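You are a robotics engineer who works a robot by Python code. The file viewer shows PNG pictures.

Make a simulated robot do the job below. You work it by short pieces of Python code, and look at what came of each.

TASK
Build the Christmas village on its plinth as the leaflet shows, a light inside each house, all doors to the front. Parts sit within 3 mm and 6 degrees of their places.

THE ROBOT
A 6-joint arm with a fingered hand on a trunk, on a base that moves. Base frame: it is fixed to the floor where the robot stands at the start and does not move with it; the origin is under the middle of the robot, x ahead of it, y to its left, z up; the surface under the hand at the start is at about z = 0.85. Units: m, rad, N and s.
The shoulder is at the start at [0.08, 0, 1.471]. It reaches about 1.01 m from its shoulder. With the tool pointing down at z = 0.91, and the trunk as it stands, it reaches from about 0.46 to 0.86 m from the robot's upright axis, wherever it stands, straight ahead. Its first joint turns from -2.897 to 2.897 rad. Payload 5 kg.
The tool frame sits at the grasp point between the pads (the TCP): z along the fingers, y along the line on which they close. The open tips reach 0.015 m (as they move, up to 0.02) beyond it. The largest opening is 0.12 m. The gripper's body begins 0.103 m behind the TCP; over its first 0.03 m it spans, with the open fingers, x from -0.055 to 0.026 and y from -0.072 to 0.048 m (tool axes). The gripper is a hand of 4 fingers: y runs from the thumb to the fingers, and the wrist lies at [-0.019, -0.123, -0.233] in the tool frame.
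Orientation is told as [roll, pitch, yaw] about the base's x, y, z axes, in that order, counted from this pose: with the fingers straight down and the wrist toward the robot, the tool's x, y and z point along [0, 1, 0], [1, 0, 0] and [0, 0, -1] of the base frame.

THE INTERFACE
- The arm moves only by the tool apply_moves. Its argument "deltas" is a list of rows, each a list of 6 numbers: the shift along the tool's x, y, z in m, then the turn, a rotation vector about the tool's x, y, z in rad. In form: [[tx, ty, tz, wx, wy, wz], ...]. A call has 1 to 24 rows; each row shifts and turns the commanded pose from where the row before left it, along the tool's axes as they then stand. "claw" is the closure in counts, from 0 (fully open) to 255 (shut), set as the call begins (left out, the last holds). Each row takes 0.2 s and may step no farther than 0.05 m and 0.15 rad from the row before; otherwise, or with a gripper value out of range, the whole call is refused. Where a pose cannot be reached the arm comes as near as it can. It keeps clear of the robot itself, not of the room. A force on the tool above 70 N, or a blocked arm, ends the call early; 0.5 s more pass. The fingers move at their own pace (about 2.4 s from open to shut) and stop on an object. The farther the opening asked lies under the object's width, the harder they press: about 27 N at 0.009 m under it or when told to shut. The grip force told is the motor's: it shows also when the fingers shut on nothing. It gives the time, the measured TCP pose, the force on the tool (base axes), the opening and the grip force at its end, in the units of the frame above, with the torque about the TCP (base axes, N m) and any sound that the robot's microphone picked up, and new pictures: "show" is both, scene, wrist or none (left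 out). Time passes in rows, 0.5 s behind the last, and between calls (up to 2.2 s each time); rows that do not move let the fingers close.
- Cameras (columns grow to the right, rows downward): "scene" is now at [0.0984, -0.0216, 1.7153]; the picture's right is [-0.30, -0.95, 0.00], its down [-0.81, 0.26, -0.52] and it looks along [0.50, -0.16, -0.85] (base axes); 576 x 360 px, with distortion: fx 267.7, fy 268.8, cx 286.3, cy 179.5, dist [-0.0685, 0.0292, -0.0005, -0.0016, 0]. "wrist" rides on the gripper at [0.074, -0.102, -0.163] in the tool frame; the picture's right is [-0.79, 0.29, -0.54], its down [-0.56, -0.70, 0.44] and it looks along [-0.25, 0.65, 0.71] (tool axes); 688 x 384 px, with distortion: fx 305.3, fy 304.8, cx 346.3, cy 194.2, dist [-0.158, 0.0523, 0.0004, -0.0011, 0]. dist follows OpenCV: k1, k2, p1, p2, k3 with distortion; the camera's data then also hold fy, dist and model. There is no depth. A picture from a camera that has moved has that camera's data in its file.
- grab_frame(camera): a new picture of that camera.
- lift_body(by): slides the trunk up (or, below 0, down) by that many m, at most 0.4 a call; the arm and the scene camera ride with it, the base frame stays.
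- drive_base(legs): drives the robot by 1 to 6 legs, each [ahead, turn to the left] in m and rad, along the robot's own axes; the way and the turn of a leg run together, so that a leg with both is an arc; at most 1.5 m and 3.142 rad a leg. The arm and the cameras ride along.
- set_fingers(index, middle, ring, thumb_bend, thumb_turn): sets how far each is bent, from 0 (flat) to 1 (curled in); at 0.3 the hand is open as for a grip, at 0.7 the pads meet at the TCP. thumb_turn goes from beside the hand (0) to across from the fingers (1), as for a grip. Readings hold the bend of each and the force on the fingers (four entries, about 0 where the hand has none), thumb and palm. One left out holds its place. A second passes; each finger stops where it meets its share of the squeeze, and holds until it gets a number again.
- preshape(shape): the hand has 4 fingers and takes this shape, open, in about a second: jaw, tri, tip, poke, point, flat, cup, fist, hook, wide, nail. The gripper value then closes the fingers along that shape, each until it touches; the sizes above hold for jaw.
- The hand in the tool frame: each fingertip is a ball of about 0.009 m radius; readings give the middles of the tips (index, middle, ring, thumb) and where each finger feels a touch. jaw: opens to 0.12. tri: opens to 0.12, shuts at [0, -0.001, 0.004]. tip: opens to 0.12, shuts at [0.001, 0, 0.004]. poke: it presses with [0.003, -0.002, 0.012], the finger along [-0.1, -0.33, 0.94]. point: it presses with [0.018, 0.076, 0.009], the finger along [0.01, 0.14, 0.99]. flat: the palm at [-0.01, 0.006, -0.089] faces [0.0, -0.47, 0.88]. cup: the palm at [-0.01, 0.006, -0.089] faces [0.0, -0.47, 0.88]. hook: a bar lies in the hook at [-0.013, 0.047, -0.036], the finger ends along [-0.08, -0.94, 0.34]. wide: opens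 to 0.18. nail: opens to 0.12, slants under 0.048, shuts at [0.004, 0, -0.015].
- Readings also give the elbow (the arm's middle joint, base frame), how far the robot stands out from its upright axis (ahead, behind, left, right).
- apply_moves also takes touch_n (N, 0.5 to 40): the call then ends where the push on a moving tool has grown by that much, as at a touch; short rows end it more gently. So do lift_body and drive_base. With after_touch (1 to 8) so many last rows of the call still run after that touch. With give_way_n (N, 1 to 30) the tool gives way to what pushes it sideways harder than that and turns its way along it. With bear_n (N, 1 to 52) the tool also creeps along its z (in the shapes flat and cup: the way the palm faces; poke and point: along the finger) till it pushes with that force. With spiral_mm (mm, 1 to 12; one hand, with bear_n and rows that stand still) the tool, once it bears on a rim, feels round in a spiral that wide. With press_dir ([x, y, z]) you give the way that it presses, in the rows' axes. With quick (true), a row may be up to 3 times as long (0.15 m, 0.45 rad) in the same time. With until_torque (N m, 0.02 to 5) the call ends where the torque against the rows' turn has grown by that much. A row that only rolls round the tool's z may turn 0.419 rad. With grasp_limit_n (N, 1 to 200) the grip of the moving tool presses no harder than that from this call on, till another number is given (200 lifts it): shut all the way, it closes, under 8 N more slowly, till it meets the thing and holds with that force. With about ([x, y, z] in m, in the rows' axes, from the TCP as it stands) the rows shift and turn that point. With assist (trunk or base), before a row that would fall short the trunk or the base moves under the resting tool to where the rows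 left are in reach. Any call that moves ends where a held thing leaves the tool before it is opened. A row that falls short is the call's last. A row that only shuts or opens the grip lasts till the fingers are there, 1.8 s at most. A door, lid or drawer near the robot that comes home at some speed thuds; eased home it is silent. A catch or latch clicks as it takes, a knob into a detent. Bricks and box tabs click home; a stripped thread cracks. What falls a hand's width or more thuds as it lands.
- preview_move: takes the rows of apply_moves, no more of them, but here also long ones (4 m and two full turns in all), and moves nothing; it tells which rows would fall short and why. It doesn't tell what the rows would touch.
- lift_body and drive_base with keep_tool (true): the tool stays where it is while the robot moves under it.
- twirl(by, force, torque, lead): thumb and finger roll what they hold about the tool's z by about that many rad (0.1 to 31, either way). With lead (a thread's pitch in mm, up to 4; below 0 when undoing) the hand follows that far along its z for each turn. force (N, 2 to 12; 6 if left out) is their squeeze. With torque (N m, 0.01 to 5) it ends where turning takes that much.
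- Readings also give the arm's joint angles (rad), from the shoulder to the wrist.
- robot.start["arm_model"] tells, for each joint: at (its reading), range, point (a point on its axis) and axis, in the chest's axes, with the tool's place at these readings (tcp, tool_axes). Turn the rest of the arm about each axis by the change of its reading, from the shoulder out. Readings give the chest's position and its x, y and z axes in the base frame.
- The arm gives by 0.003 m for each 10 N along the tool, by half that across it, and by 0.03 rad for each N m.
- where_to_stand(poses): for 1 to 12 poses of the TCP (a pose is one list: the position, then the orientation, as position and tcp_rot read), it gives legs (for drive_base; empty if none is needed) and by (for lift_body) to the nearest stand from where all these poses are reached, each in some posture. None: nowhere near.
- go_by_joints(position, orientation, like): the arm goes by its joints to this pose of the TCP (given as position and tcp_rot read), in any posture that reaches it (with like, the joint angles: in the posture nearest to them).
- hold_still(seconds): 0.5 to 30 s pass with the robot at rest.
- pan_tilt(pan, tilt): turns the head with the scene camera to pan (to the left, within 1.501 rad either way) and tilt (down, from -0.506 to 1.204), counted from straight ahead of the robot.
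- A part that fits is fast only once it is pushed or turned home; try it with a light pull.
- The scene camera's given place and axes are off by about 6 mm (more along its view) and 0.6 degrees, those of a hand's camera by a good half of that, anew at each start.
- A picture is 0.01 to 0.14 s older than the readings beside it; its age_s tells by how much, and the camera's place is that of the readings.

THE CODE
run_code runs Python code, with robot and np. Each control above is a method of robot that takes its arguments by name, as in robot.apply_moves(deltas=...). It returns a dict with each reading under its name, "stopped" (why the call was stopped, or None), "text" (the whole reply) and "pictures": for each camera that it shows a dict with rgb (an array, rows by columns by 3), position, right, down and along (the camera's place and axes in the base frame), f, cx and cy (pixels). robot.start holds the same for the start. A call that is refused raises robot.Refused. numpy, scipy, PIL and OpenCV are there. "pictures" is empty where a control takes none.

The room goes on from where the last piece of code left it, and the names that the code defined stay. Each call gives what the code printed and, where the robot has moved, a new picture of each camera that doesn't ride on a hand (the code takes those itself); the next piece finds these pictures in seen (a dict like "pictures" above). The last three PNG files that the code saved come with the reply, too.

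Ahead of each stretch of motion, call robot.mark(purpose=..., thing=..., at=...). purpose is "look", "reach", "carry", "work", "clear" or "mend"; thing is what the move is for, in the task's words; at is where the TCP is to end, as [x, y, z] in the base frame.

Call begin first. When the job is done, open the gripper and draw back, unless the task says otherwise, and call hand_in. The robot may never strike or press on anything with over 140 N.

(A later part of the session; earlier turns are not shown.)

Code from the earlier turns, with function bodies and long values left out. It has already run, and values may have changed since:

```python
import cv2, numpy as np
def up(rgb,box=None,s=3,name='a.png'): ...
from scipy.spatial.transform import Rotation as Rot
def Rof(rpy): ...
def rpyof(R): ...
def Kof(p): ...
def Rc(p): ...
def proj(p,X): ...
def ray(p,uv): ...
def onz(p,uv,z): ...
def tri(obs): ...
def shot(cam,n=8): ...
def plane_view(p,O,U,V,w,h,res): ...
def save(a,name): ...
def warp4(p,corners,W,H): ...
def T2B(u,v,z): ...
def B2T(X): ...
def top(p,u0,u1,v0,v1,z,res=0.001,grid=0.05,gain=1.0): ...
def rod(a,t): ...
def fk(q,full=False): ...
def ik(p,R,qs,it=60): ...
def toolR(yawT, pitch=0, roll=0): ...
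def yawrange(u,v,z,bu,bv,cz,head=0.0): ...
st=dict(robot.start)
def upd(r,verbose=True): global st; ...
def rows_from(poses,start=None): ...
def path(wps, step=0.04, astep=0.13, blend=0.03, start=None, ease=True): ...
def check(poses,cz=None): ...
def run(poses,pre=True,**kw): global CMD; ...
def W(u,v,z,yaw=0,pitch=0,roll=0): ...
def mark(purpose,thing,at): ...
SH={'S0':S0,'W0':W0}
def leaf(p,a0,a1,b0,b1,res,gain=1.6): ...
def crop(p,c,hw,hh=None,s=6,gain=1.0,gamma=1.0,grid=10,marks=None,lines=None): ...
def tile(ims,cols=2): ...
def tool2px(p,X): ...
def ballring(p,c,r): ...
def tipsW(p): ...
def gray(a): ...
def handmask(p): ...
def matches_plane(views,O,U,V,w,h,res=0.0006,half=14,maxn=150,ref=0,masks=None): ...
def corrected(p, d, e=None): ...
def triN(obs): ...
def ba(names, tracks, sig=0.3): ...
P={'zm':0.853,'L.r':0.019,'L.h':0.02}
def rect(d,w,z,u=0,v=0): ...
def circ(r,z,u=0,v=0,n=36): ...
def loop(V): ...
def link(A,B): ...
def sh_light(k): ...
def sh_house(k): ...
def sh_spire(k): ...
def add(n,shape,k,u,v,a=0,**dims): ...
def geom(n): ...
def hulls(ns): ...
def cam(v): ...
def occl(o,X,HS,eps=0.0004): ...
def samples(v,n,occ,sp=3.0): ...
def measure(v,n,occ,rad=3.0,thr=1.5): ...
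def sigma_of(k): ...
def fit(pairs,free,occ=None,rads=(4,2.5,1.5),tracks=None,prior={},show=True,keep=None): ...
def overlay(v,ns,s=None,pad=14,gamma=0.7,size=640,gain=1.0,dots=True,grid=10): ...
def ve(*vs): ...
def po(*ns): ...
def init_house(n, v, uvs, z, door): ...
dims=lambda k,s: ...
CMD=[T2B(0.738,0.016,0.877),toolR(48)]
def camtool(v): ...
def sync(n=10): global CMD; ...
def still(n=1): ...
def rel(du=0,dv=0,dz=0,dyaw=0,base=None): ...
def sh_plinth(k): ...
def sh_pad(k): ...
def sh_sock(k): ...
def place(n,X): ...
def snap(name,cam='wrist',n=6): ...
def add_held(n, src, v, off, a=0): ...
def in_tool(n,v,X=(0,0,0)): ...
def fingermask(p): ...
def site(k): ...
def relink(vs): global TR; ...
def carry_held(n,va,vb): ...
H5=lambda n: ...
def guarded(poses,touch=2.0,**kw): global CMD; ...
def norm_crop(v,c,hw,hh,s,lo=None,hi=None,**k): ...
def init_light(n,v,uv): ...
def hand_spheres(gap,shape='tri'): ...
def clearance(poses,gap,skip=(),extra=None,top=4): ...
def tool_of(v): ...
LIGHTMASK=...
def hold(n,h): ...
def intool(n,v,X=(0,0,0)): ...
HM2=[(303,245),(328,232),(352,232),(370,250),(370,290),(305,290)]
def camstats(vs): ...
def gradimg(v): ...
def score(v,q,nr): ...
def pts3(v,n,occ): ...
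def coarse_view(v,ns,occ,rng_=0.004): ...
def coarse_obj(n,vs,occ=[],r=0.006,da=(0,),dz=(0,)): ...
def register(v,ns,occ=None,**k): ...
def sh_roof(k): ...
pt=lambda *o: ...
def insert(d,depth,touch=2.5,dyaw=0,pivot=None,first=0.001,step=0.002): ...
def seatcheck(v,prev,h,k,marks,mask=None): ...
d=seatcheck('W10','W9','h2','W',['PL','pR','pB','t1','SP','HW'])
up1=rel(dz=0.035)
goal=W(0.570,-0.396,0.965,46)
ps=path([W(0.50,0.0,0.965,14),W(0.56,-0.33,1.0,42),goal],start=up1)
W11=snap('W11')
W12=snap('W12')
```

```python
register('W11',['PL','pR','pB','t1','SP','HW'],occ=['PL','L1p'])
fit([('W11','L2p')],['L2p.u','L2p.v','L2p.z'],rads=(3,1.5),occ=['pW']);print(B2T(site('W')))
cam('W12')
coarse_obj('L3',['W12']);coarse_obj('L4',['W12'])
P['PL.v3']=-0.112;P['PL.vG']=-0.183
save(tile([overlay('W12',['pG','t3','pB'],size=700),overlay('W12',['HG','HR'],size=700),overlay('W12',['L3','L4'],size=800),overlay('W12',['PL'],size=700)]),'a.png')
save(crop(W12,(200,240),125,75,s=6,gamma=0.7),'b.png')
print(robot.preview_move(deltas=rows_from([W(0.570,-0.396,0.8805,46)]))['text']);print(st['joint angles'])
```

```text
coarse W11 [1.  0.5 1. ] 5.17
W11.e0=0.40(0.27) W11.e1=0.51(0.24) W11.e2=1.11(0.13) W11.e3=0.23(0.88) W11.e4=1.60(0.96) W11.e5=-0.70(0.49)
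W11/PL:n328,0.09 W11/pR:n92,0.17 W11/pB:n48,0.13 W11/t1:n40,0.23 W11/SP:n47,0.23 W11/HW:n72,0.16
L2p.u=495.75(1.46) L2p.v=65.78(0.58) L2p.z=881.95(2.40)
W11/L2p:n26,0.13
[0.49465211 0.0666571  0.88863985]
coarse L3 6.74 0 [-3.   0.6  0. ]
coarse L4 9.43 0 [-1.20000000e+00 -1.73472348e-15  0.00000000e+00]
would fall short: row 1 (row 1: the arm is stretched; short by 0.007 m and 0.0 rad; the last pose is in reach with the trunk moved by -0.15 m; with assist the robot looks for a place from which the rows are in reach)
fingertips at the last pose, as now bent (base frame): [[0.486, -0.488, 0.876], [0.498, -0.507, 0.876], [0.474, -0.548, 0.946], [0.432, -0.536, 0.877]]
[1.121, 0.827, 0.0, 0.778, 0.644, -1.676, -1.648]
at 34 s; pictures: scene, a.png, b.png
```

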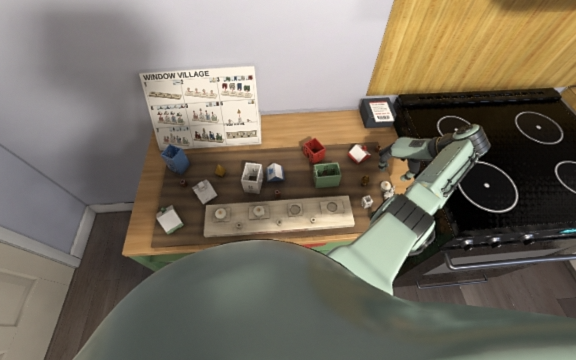

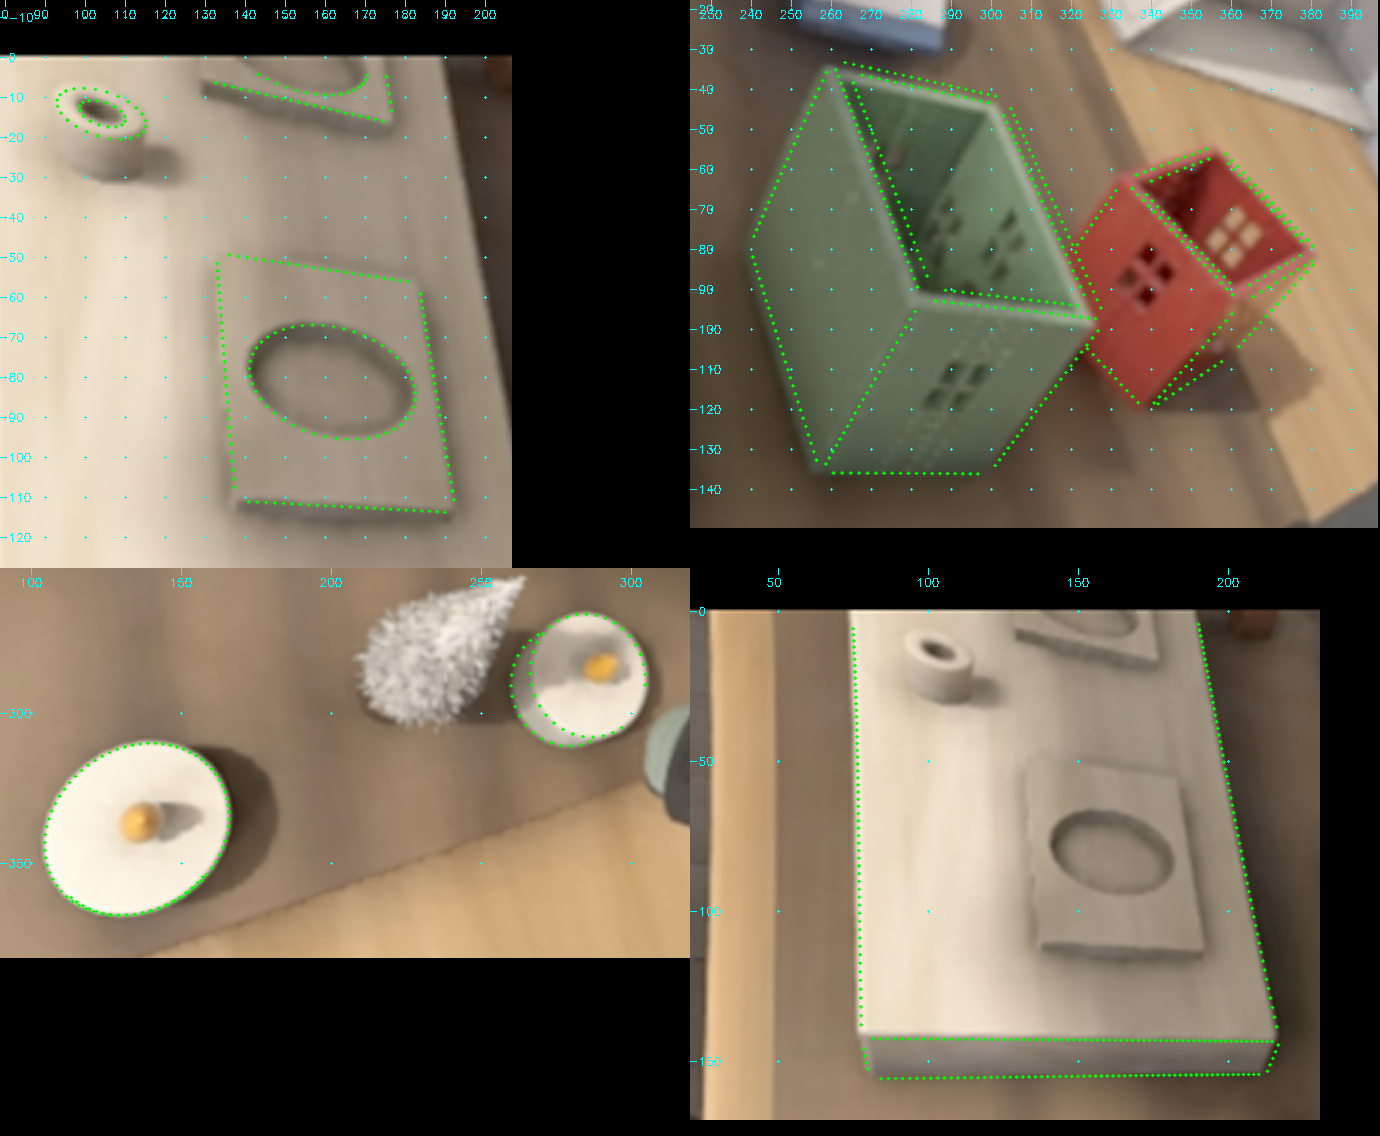

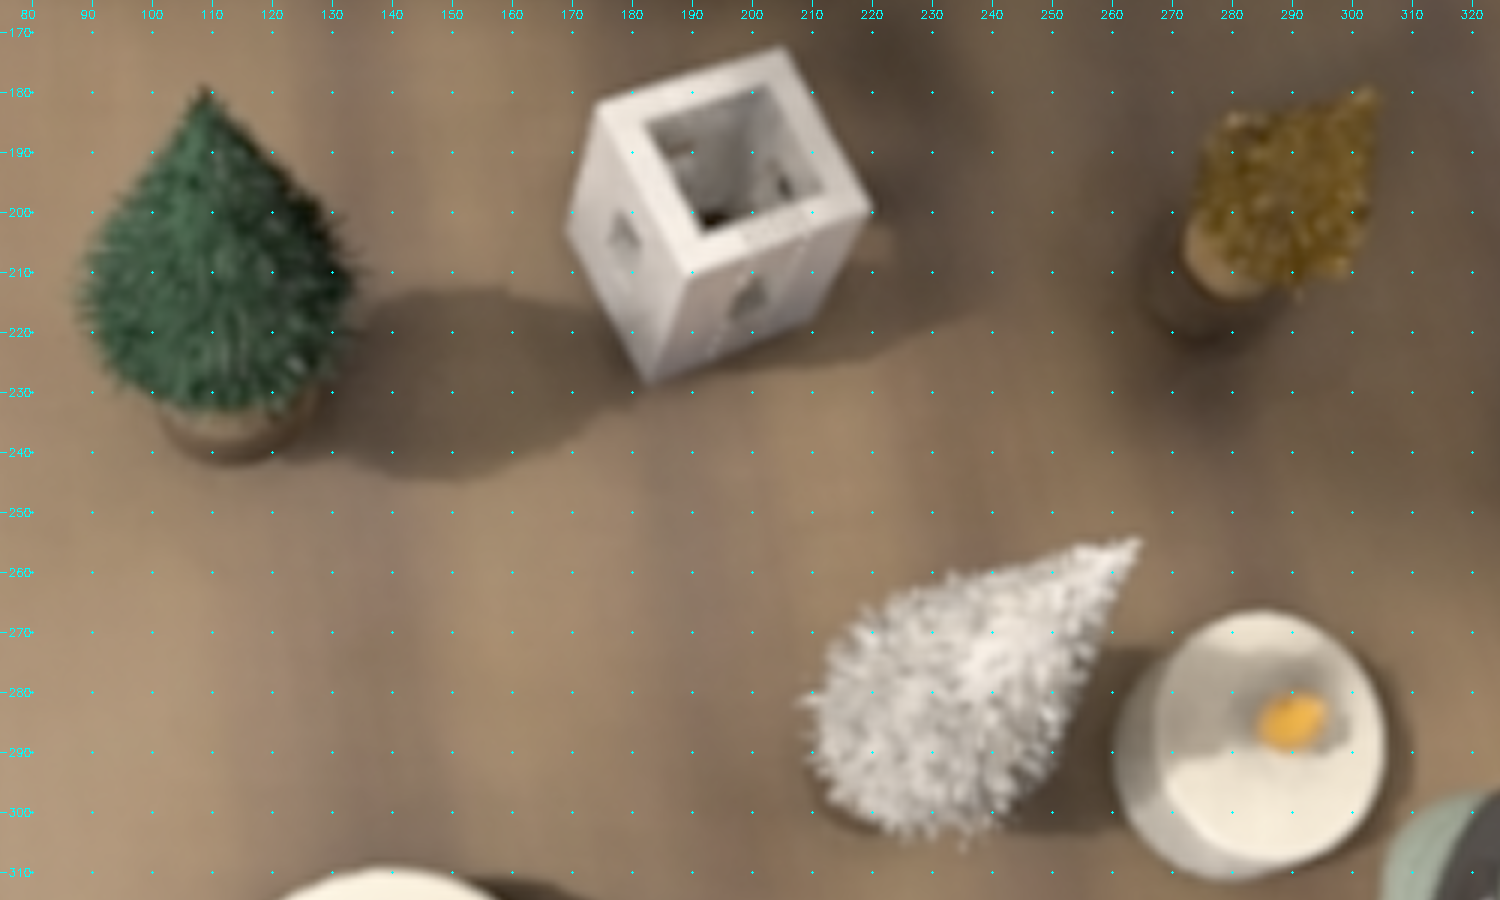

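```python
fit([('W12',n) for n in ('PL','pG','t3','pB')],ve('W12')+['PL.vG','PL.wG','PL.v3'],rads=(2.5,1.3),occ=['PL'],show=2)
fit([('W12','L3'),('W12','L4')],['L3.u','L3.v','L4.u','L4.v'],rads=(2.5,1.3),occ=[])
P['HG.h']=0.069
fit([('W12','HG'),('W7','HG'),('W8','HG')],po('HG')+['HG.h','HG.w','HG.d'],rads=(3,2,1.3),occ=['HG'])
fit([('W12','HR')],po('HR')+['HR.h'],rads=(3,2,1.3),occ=['HG','HR'])
print('silver',pt(('W12',(264.5,255)),('S4',(394,186))),'gold',pt(('W12',(303,180)),('S4',(367.5,174.5))),'green',pt(('W12',(108.5,179)),('S4',(378.5,209))))
print('bases',B2T(onz(cam('W12'),[(276.5,211.5),(114,229)],0.862)))
print('belfry',pt(('W12',(205,172)),('S4',(369,194.5))),pt(('W12',(220,199.5)),('S4',(372.7,201))),B2T(onz(cam('W12'),[(183,229),(169,203),(210,217)],0.862)))
```

```text
W12.e0=0.37(0.39) W12.e1=0.81(0.34) W12.e2=0.09(0.38) W12.e3=0.24(1.09) W12.e4=0.96(1.14) W12.e5=-0.18(1.11) PL.vG=-183.25(0.25) PL.wG=76.98(0.56) PL.v3=-112.02(0.44)
W12/PL:n163,0.14 W12/pG:n112,0.16 W12/t3:n40,0.27 W12/pB:n31,0.52
L3.u=567.83(0.19) L3.v=-396.70(0.20) L4.u=451.57(0.14) L4.v=-402.77(0.13)
W12/L3:n49,0.10 W12/L4:n46,0.10
HG.u=616.64(0.19) HG.v=-181.34(0.13) HG.a=-178.32(0.28) HG.h=68.96(0.21) HG.w=87.21(0.42) HG.d=56.10(0.25)
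W12/HG:n186,0.24 W7/HG:n58,0.65 W8/HG:n97,0.23
HR.u=734.42(0.72) HR.v=-153.29(0.66) HR.a=-60.27(0.55) HR.h=59.10(0.60)
W12/HR:n98,0.20
silver ([0.5182, -0.3838, 0.9614], np.float64(3.4)) gold ([0.5864, -0.3195, 0.9291], np.float64(0.5)) green ([0.4468, -0.3182, 0.9432], np.float64(0.1))
bases [[ 0.5890071  -0.31953566  0.862     ]
 [ 0.44678686 -0.31774836  0.862     ]]
belfry ([0.5085, -0.3067, 0.9268], np.float64(1.2)) ([0.5097, -0.3228, 0.9021], np.float64(14.7)) [[ 0.49792496 -0.32508657  0.862     ]
 [ 0.49029222 -0.2997022   0.862     ]
 [ 0.52267422 -0.31704076  0.862     ]]
at 34 s; pictures: none, as the robot has not moved
```

```python
def sh_tree(k):
    A=circ(P[k+'.r'],P[k+'.z0'],n=16);tip=np.array([0,0,P[k+'.h']])
    return loop(A)+link(A[::4],tip),[np.r_[A,[tip]],np.r_[circ(0.01,0,n=12),circ(0.01,P[k+'.z0'],n=12)]]
add('TSi','tree','TSi',0.517,-0.386,r=0.016,z0=0.030,h=0.098)
add('TGo','tree','TGo',0.588,-0.3195,r=0.016,z0=0.030,h=0.068)
add('TGr','tree','TGr',0.4468,-0.318,r=0.016,z0=0.030,h=0.082)
add('BF','house','BF',0.5065,-0.3085,17,d=0.026,w=0.026,h=0.038,t=0.004)
coarse_obj('BF',['W12'],da=(-3,0,3));fit([('W12','BF')],po('BF')+['BF.h','BF.d','BF.w','BF.t'],rads=(4,2,1.3),occ=[])
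for y in (42,46,50): print(y,clearance([W(P['L3.u'],P['L3.v'],z,y) for z in (0.93,0.9,0.8805)],0.0516,skip=['L3']))
for y in (-50,-42,-35,-25,90): print(y,clearance([W(P['L4.u'],P['L4.v'],z,y) for z in (0.96,0.93,0.9,0.8805)],0.0516,skip=['L4','L3']))
for cz in (1.41,1.43): print(cz,yawrange(0.568,-0.397,0.88,0,0,cz),yawrange(0.4945,-0.056,0.905,0,0,cz),yawrange(0.4945,-0.056,0.98,0,0,cz),yawrange(0.4516,-0.403,0.98,0,0,cz))
save(overlay('W12',['TSi','TGo','TGr','BF'],size=1400),'a.png')
```

```text
coarse BF 6.72 0 [-1.73472348e-15 -1.73472348e-15  0.00000000e+00]
BF.u=506.42(0.24) BF.v=-308.51(0.41) BF.a=16.35(0.94) BF.h=37.78(0.87) BF.d=26.27(0.37) BF.w=26.27(0.37) BF.t=4.40(0.23)
W12/BF:n78,0.09
42 [('TGo', 11), ('TSi', 12), ('L4', 47), ('BF', 47)]
46 [('TGo', 10), ('TSi', 14), ('BF', 45), ('L4', 50)]
50 [('TGo', 9), ('TSi', 16), ('BF', 43), ('L4', 53)]
-50 [('TSi', 19), ('TGr', 24), ('BF', 62), ('PL', 97)]
-42 [('TSi', 15), ('TGr', 29), ('BF', 65), ('TGo', 99)]
-35 [('TSi', 11), ('TGr', 35), ('BF', 65), ('TGo', 96)]
-25 [('TSi', 6), ('TGr', 41), ('BF', 61), ('TGo', 92)]
90 [('TSi', 7), ('TGr', 14), ('BF', 31), ('TGo', 76)]
1.41 ('', [-155, 55]) ('', [-86, 69]) ('', [-66, 49]) ('', [-122, 33])
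1.43 ('', [-150, 50]) ('', [-91, 74]) ('', [-71, 54]) ('', [-127, 38])
at 34 s; pictures: a.png
```

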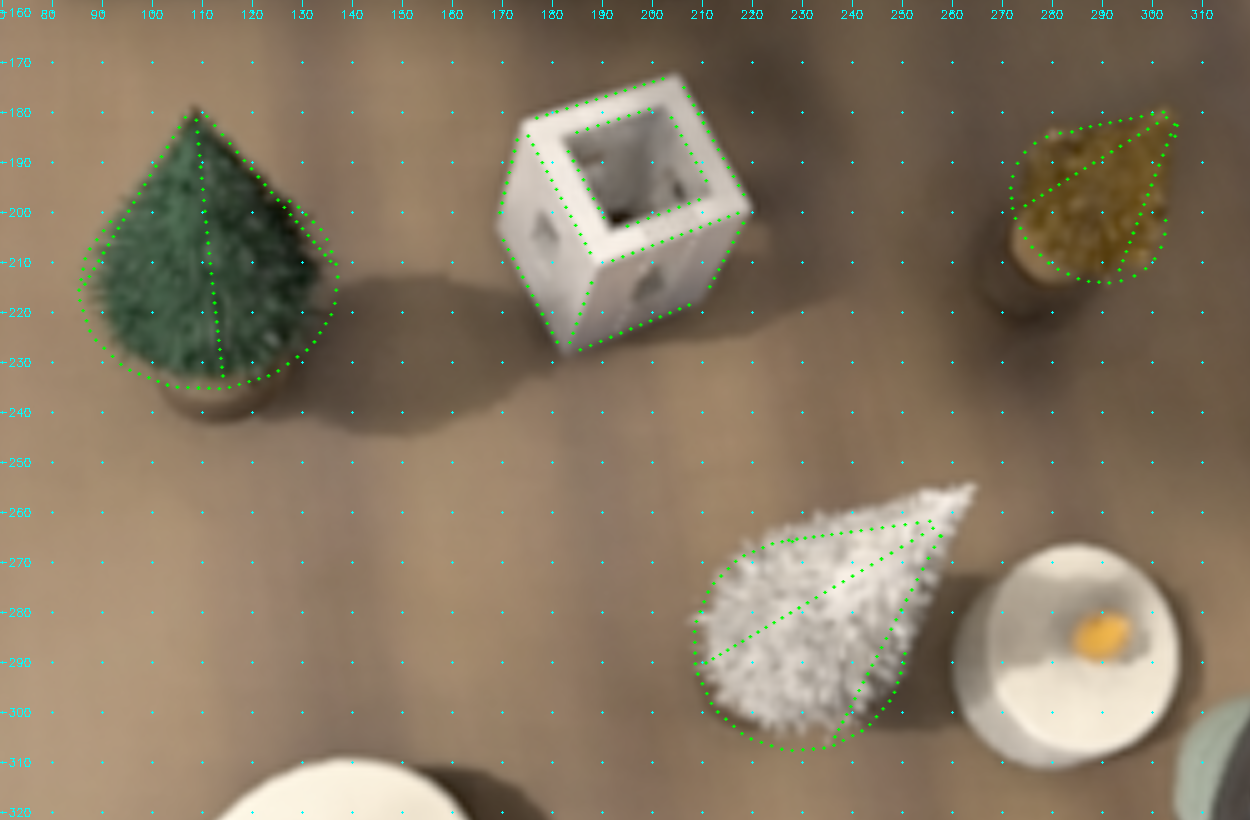

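```python
P['TSi.h']=0.107;P['TSi.v']=-0.3845
print(clearance([W(P['L3.u'],P['L3.v'],z,46) for z in (0.93,0.9,0.8805)],0.0516,skip=['L3']))
def body(by,**k):
    global CMD
    z0=st['chest position'][2];r=upd(robot.lift_body(by=by,**k))
    if not k.get('keep_tool'): CMD=[CMD[0]+[0,0,r['chest position'][2]-z0],CMD[1]]
    CMD[0]=sync()[0];return r
r=body(-0.05)
W13=snap('W13');up(W13['rgb'],None,2,'a.png')
print(robot.preview_move(deltas=rows_from([W(P['L3.u'],P['L3.v'],0.8805,46)]))['text'])
```

```text
[('TGo', 10), ('TSi', 16), ('BF', 45), ('L4', 50)]
t 34.7 T [ 0.5699 -0.3954  0.9145] rpyT [-0.06  0.06 46.25] F [0.6, -0.5, 0.0] tq [0.0, 0.0, 0.0] gap 0.0516 grip 0.1 ff [0.0, 0.1, 0.0, 0.0, 0.1, 0.0] chest 1.4207 stopped: None {}
sync [ 0.5692 -0.3965  0.9141] vs old [-0.81 -0.53 -1.49] [-0.07  0.03  0.  ] rms 0.88
every row is in reach
fingertips at the last pose, as now bent (base frame): [[0.485, -0.489, 0.875], [0.496, -0.507, 0.875], [0.472, -0.549, 0.945], [0.43, -0.537, 0.876]]
at 35 s; pictures: scene, a.png
```

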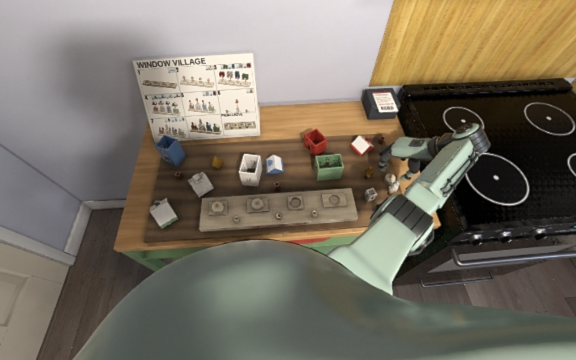

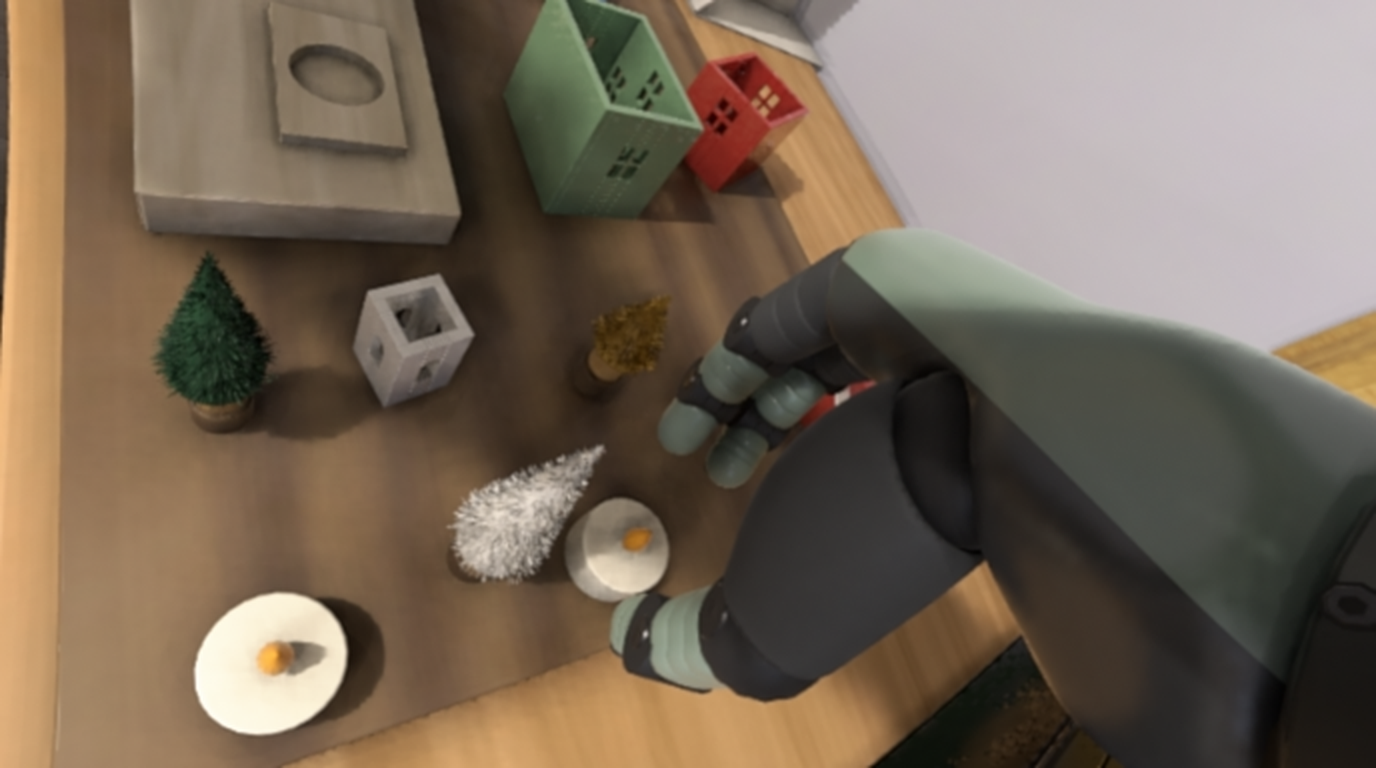

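```python
MK=['PL','pG','HG','BF','L4']
register('W13',MK+['L3'])
tp,tR=tool_of('W13');err=B2T(tp-CMD[0]);print('tool error',err*1000)
g=W(P['L3.u']-0.5*err[0],P['L3.v']-0.5*err[1],0.8805,46)
r=guarded(path([g],step=0.005,ease=False),3)
assert not r['stopped']
r=run(still(1),claw=255,grasp_limit_n=8);print(r['fingertips'],r.get('touch'))
assert 0.022<r['finger_gap']<0.036
W14=snap('W14');register('W14',MK);W14['ownmask']=LIGHTMASK
up(W14['rgb'],None,2,'a.png');save(overlay('W14',['L3'],size=700),'b.png')
```

```text
coarse W13 [ 2.5  0.5 -1. ] 5.33
W13.e0=2.06(0.21) W13.e1=0.17(0.22) W13.e2=-1.52(0.14) W13.e3=-0.15(0.78) W13.e4=1.60(0.88) W13.e5=-1.41(0.62)
W13/PL:n158,0.11 W13/pG:n117,0.14 W13/HG:n179,0.24 W13/BF:n100,0.21 W13/L4:n79,0.14 W13/L3:n43,0.19
tool error [ 0.97363075 -1.45084105  1.02784916]
t 36.5 T [ 0.5673 -0.3966  0.8807] rpyT [ 0.06  0.06 46.25] F [0.1, 0.3, -0.7] tq [-0.02, -0.04, 0.03] gap 0.0516 grip 0.0 ff [0.0, 0.1, 0.0, 0.0, 0.0, 0.0] chest 1.4207 stopped: None {}
[[0.011, 0.0356, 0.005], [-0.011, 0.0342, 0.005], [-0.0331, -0.008, -0.0643], [0.0007, -0.037, 0.0034]] None
t 38.0 T [ 0.567  -0.3965  0.8808] rpyT [ 0.06  0.06 46.25] F [0.0, -0.3, 0.1] tq [-0.03, 0.03, 0.04] gap 0.0267 grip 5.8 ff [4.3, 1.7, 0.0, 0.0, 6.4, 0.1] chest 1.4207 stopped: None {}
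[[0.011, 0.0219, 0.0046], [-0.0119, 0.0212, 0.0049], [-0.0333, -0.0084, -0.0679], [-0.0005, -0.0259, 0.0035]] [[0.0082, 0.0162, 0.0053], [-0.0082, 0.0146, 0.005], None, [0.0006, -0.0183, 0.0041]]
coarse W14 [ 1.   1.5 -1. ] 5.23
W14.e0=1.29(0.17) W14.e1=1.04(0.21) W14.e2=-1.21(0.13) W14.e3=-2.98(0.83) W14.e4=0.27(0.87) W14.e5=-0.47(0.74)
W14/PL:n152,0.12 W14/pG:n61,0.14 W14/HG:n137,0.27 W14/BF:n120,0.25 W14/L4:n88,0.18
at 38 s; pictures: scene, a.png, b.png
```

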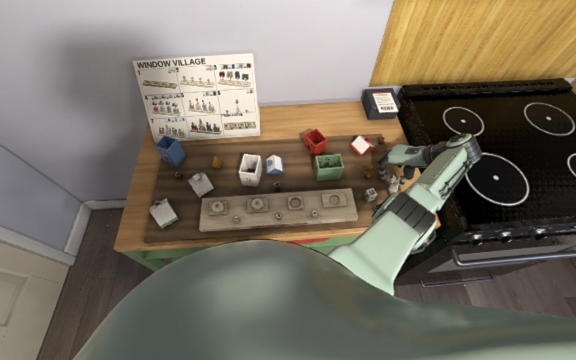

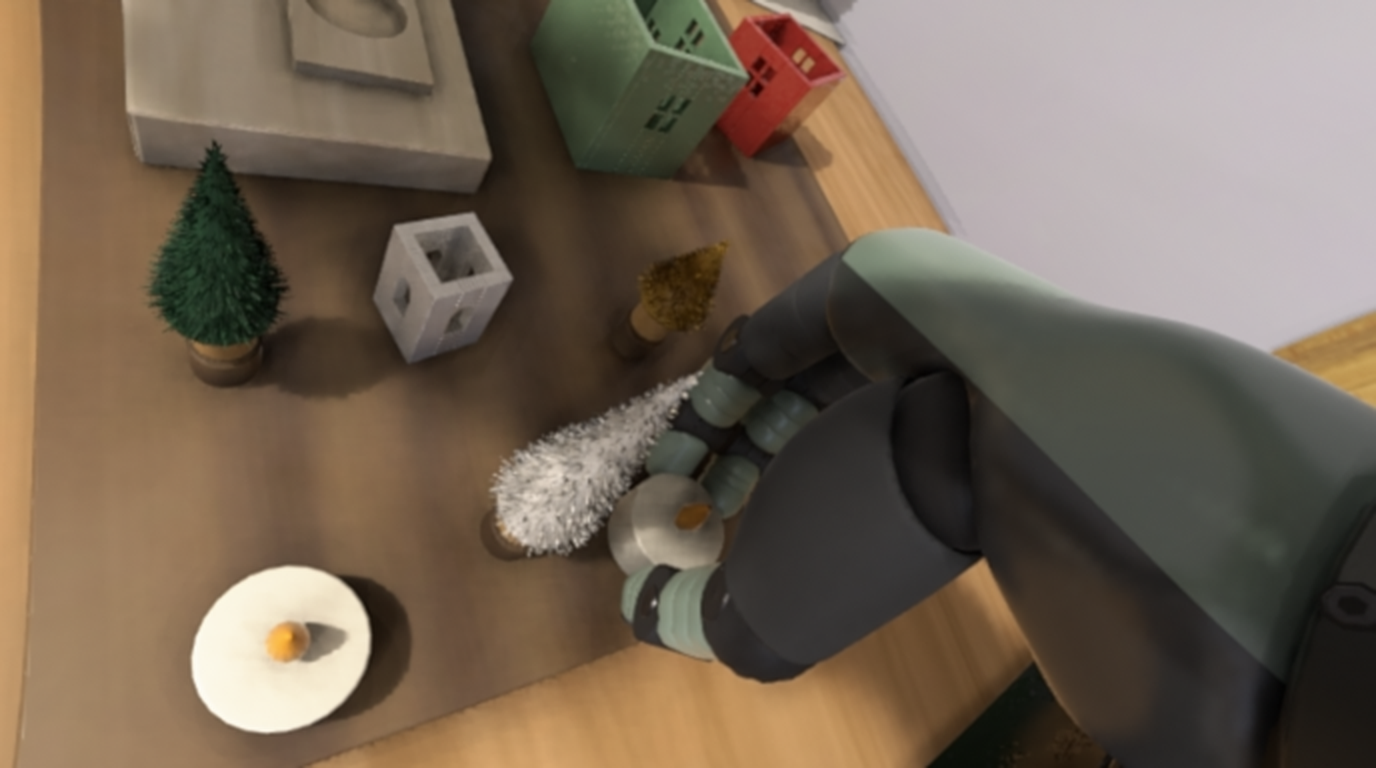

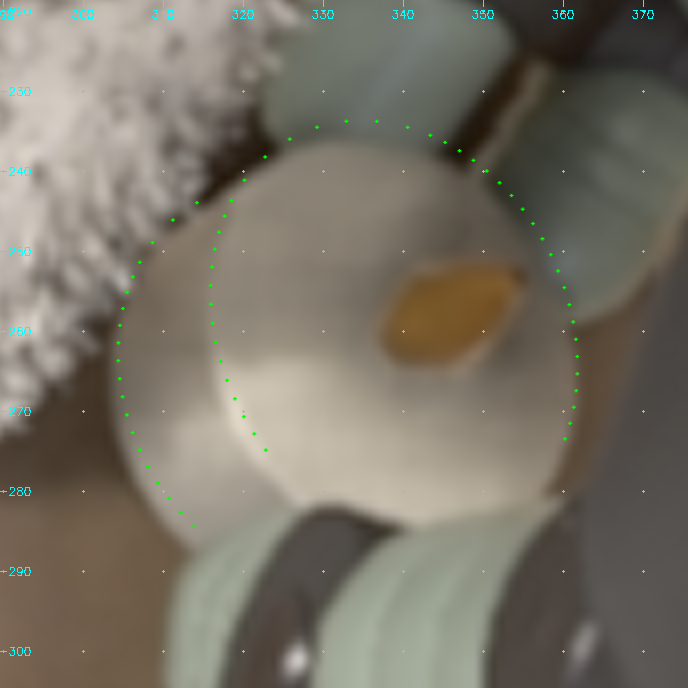

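```python
fit([('W14','L3')],['L3.u','L3.v'],rads=(3,1.5),occ=[])
hold('L3','h3');off=intool('h3','W14');print(off)
R=toolR(10);goal=(site('B')+[0,0,0.005]-R@off,R)
ps=path([W(0.568,-0.397,1.0,46),W(0.50,-0.10,0.985,13),(goal[0]+[0,0,0.025],R),goal],step=0.038,blend=0.025)
print(len(ps),check(ps),clearance(path([p for p in ps],step=0.008,blend=0.001),0.03,skip=['pB','PL'],extra=[[0,0,0.008,0.02]]))
mark('carry','third light',goal[0]-[0,0,0.008])
r=run(ps);print(r['fingertips'])
d=seatcheck('W15','W14','h3','B',['PL','pW','pG','t1','t2','L2p','HW']);up(SH['W15']['rgb'],None,2,'b.png')
```

```text
L3.u=566.78(0.20) L3.v=-398.31(0.27)
W14/L3:n35,0.22
[ 0.00044586 -0.00123258  0.01939231]
15 (np.float64(0.0001), np.float64(0.099), array([ 0.6 , -0.08,  0.  ,  2.17,  0.32, -1.52, -0.46])) [('TSi', 2), ('TGo', 18), ('t3', 29), ('HG', 34)]
t 41.4 T [ 0.4982 -0.057   0.9115] rpyT [ 0.    0.29 10.09] F [-0.2, 0.8, -0.8] tq [0.0, -0.01, -0.02] gap 0.026 grip 8.5 ff [5.7, 3.1, 0.0, 0.0, 8.8, 0.1] chest 1.4207 stopped: None {}
[[0.0119, 0.0223, 0.0047], [-0.0106, 0.0208, 0.0037], [-0.0327, -0.0054, -0.0785], [0.0, -0.025, 0.004]]
coarse W15 [ 1.  -0.5 -1. ] 5.23
W15.e0=0.51(0.25) W15.e1=-0.51(0.20) W15.e2=-0.52(0.15) W15.e3=0.52(0.78) W15.e4=1.07(0.97) W15.e5=-1.01(0.42)
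W15/PL:n135,0.12 W15/pW:n129,0.20 W15/pG:n65,0.49 W15/t1:n40,0.30 W15/t2:n40,0.22 W15/L2p:n48,0.72 W15/HW:n226,0.11
h3.u=498.50(0.41) h3.v=-56.94(0.29) h3.z=894.16(0.39) h3.tx=-0.22(0.92) h3.ty=-0.24(0.77)
W15/h3:n36,0.21
well minus light [-4.23  1.79 -5.52]
at 41 s; pictures: scene, a.png, b.png
```

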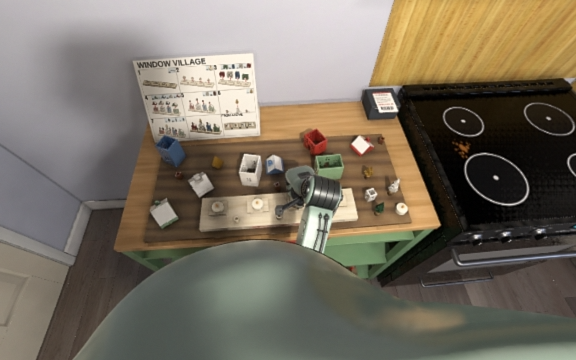

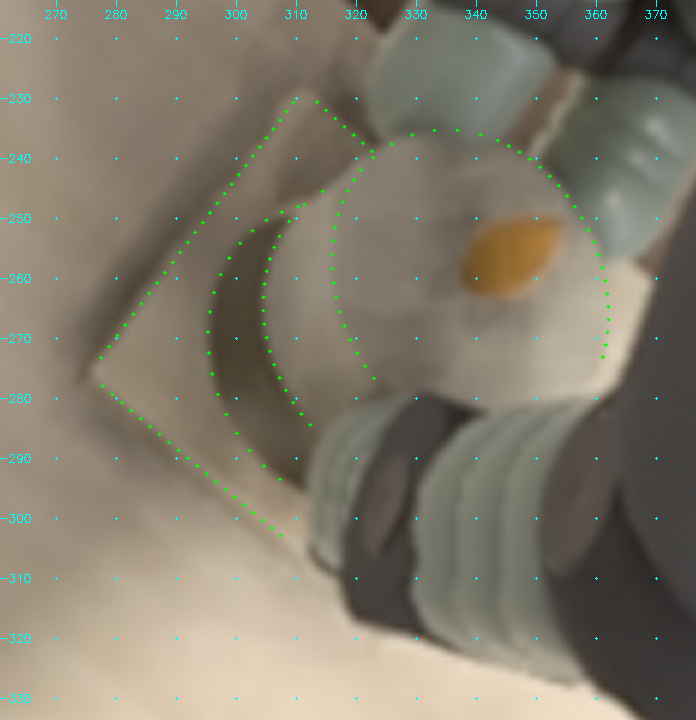

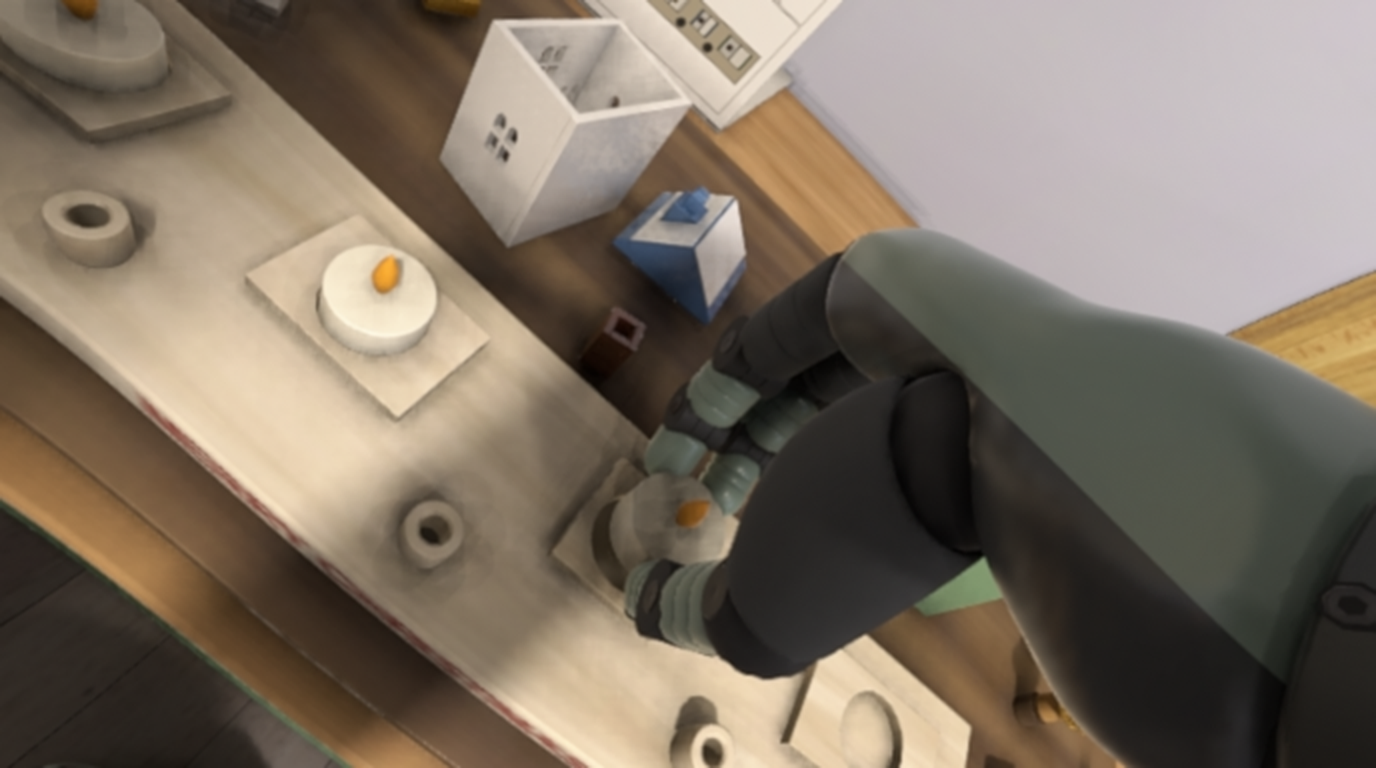

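```python
S15=snap('S15','scene');print(B2T(CMD[0]),B2T(tool_of('W15')[0]-CMD[0])*1000,B2T(np.array(st['position'])-CMD[0])*1000)
for i in range(6): P['S15.e%d'%i]=0.
save(overlay('S15',['TSi','TGo','TGr','BF','L4'],size=700,pad=6),'b.png')
r=run([rel(d[0]*0.5,d[1]*0.5,-0.0015),rel(d[0]*0.9,d[1]*0.9,-0.0035)])
d=seatcheck('W16','W15','h3','B',['PL','pW','t1','t2','HW']);print(B2T(tool_of('W16')[0]-CMD[0])*1000,B2T(np.array(st['position'])-CMD[0])*1000)
```

```text
[ 0.49556069 -0.05537546  0.91303216] [ 3.32704114 -1.64857245  0.53583792] [ 2.61924111 -1.64780439 -1.53216475]
t 42.2 T [ 0.4922 -0.0536  0.9073] rpyT [-0.17  0.11 10.09] F [0.8, -0.1, 0.1] tq [-0.01, 0.03, 0.0] gap 0.026 grip 7.8 ff [5.7, 3.1, 0.0, 0.0, 8.6, 0.0] chest 1.4207 stopped: None {}
coarse W16 [ 0.5 -1.   0. ] 5.21
W16.e0=-0.04(0.25) W16.e1=-0.64(0.20) W16.e2=0.53(0.16) W16.e3=1.54(0.79) W16.e4=0.32(0.96) W16.e5=1.81(0.48)
W16/PL:n130,0.10 W16/pW:n134,0.24 W16/t1:n40,0.29 W16/t2:n40,0.15 W16/HW:n224,0.13
h3.u=494.00(0.43) h3.v=-55.42(0.32) h3.z=889.81(0.39) h3.tx=-0.19(0.96) h3.ty=-0.36(0.91)
W16/h3:n36,0.22
well minus light [ 0.27  0.27 -1.17]
[ 2.49015255 -1.51776792 -0.29473955] [ 0.48204036  0.16848477 -2.23216475]
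at 42 s; pictures: scene, b.png, a.png
```

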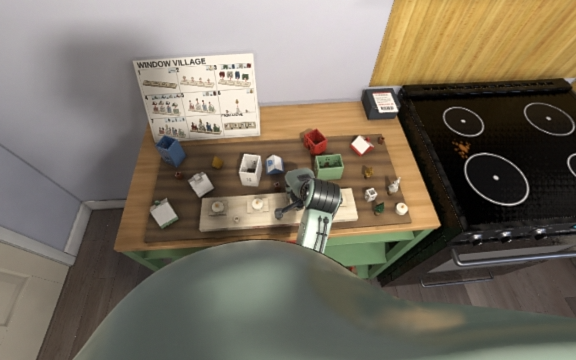

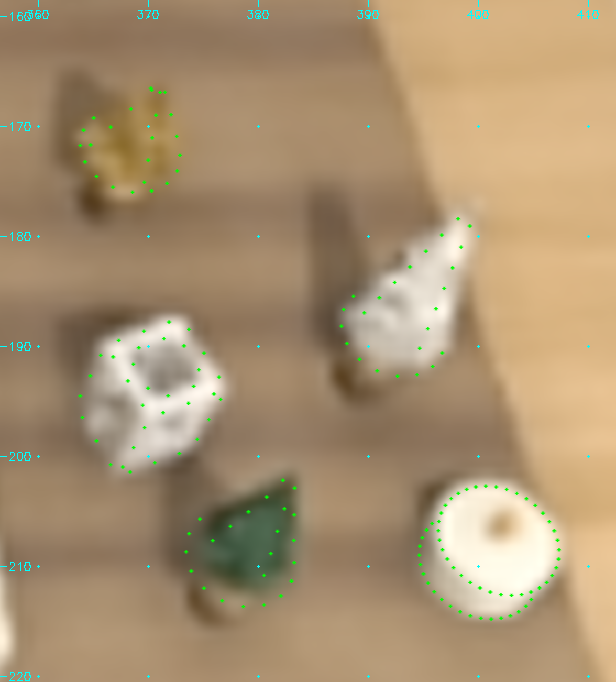

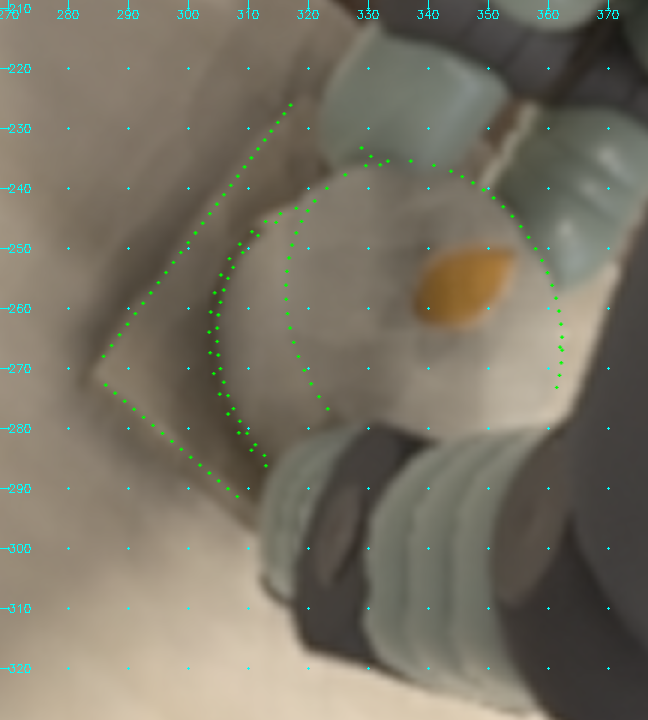

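```python
r=insert([0.0002,0.0002],0.008,first=0.001)
d=seatcheck('W17','W16','h3','B',['PL','pW','t1','t2','HW'])
```

```text
t 43.6 T [ 0.4937 -0.0548  0.9056] rpyT [-0.17  0.11 10.09] F [0.4, -0.5, -0.8] tq [0.02, -0.04, -0.03] gap 0.0234 grip 8.0 ff [6.7, 2.7, 0.0, 0.0, 7.9, 0.1] chest 1.4207 stopped: stopped in row 5: the force on the tool changed by as much as was asked; the commanded pose now lies on the row's line, as far along as the tool got {}
sync [ 0.4925 -0.0541  0.9057] vs old [ 0.58 -0.49  4.16] [-0.12  0.05  0.08] rms 0.85
[[0.0117, 0.0212, 0.0046], [-0.0116, 0.0208, 0.0047], [-0.0327, -0.0054, -0.0785], [0.0, -0.025, 0.004]] [[0.0091, 0.0153, 0.0064], [-0.0078, 0.0149, 0.0047], None, [0.001, -0.0182, 0.0042]]
coarse W17 [ 0. -1.  0.] 5.27
W17.e0=0.07(0.25) W17.e1=-0.47(0.20) W17.e2=-0.03(0.16) W17.e3=2.51(0.81) W17.e4=0.15(0.95) W17.e5=-0.03(0.47)
W17/PL:n130,0.09 W17/pW:n129,0.24 W17/t1:n40,0.27 W17/t2:n40,0.17 W17/HW:n211,0.12
h3.u=495.30(0.51) h3.v=-54.98(0.32) h3.z=886.72(0.40) h3.tx=-0.09(0.95) h3.ty=-0.48(0.94)
W17/h3:n34,0.39
well minus light [-1.03 -0.17  1.92]
at 44 s; pictures: scene, a.png
```

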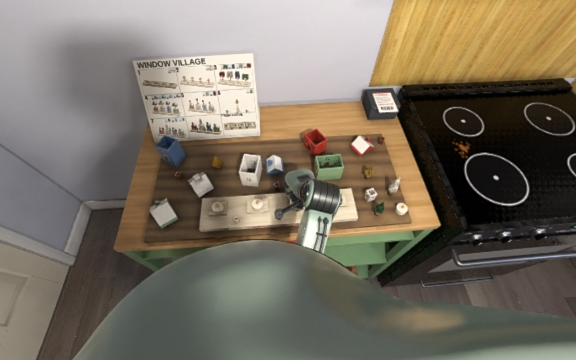

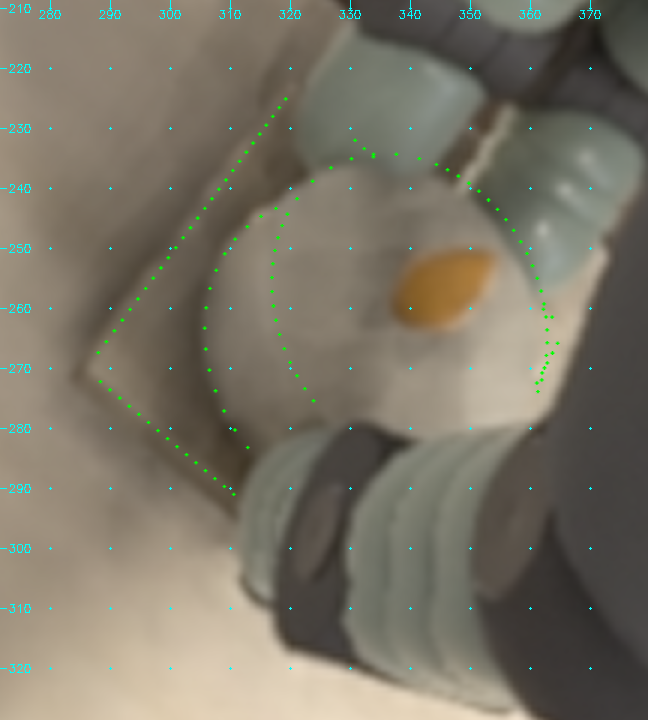

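```python
def dense(ps,start=None):
    return path(ps,step=0.006,astep=0.04,blend=0.0001,ease=False,start=start)
def go(ps,gap,skip=(),extra=None,minclear=5,**kw):
    cl=clearance(dense(ps),gap,skip=skip,extra=extra);print('rows',len(ps),'clear',cl,'ik',check(ps)[:2])
    assert cl[0][1]>=minclear
    return run(ps,**kw)
add('L3p','light','L',*B2T(site('B'))[:2]);P['L3p.z']=0.884
up1=rel(dz=0.035)
mark('clear','third light',up1[0])
r=run(still(1)+path([up1],step=0.02),claw=144)
snap('W18');register('W18',['PL','pW','t1','t2','HW'],occ=['PL','L2p'])
fit([('W18','L3p')],['L3p.u','L3p.v','L3p.z'],rads=(3,1.5),occ=['pB']);print(B2T(site('B')))
save(overlay('W18',['L3p','pB'],size=700),'b.png')
assert P['L3p.z']<0.8865
goal=W(P['L4.u'],P['L4.v'],0.925,-46)
ps=path([W(0.485,-0.13,1.0,-2),W(P['L4.u']-0.005,P['L4.v'],1.02,-46),goal],blend=0.03)
mark('reach','fourth light',T2B(P['L4.u'],P['L4.v'],0.8805))
r=go(ps,0.0516,skip=['L4'])
W19=snap('W19');up(W19['rgb'],None,2,'a.png')
```

```text
t 45.7 T [ 0.4919 -0.0557  0.9427] rpyT [-0.17  0.11 10.09] F [0.4, -0.5, 0.7] tq [0.0, 0.02, 0.03] gap 0.0526 grip 0.0 ff [0.0, 0.0, 0.0, 0.0, 0.1, 0.1] chest 1.4207 stopped: None {}
coarse W18 [0.5 0.  0. ] 5.7
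W18.e0=0.05(0.23) W18.e1=0.27(0.24) W18.e2=-0.40(0.13) W18.e3=0.75(0.81) W18.e4=1.96(0.82) W18.e5=-0.81(0.47)
W18/PL:n453,0.20 W18/pW:n104,0.20 W18/t1:n40,0.25 W18/t2:n40,0.36 W18/HW:n207,0.17
L3p.u=494.98(1.53) L3p.v=-54.46(0.59) L3p.z=882.59(2.49)
W18/L3p:n29,0.19
[ 0.49426942 -0.05515041  0.88863985]
rows 13 clear [('TGr', 20), ('TSi', 24), ('L3p', 29), ('t3', 32)] ik (np.float64(0.0), np.float64(0.236))
t 48.7 T [ 0.4519 -0.4026  0.9244] rpyT [ -0.06   0.11 -45.77] F [0.2, -1.1, -0.8] tq [0.0, -0.01, 0.01] gap 0.0526 grip 0.1 ff [0.0, 0.1, 0.1, 0.1, 0.0, 0.0] chest 1.4207 stopped: None {}
at 49 s; pictures: scene, b.png, a.png
```

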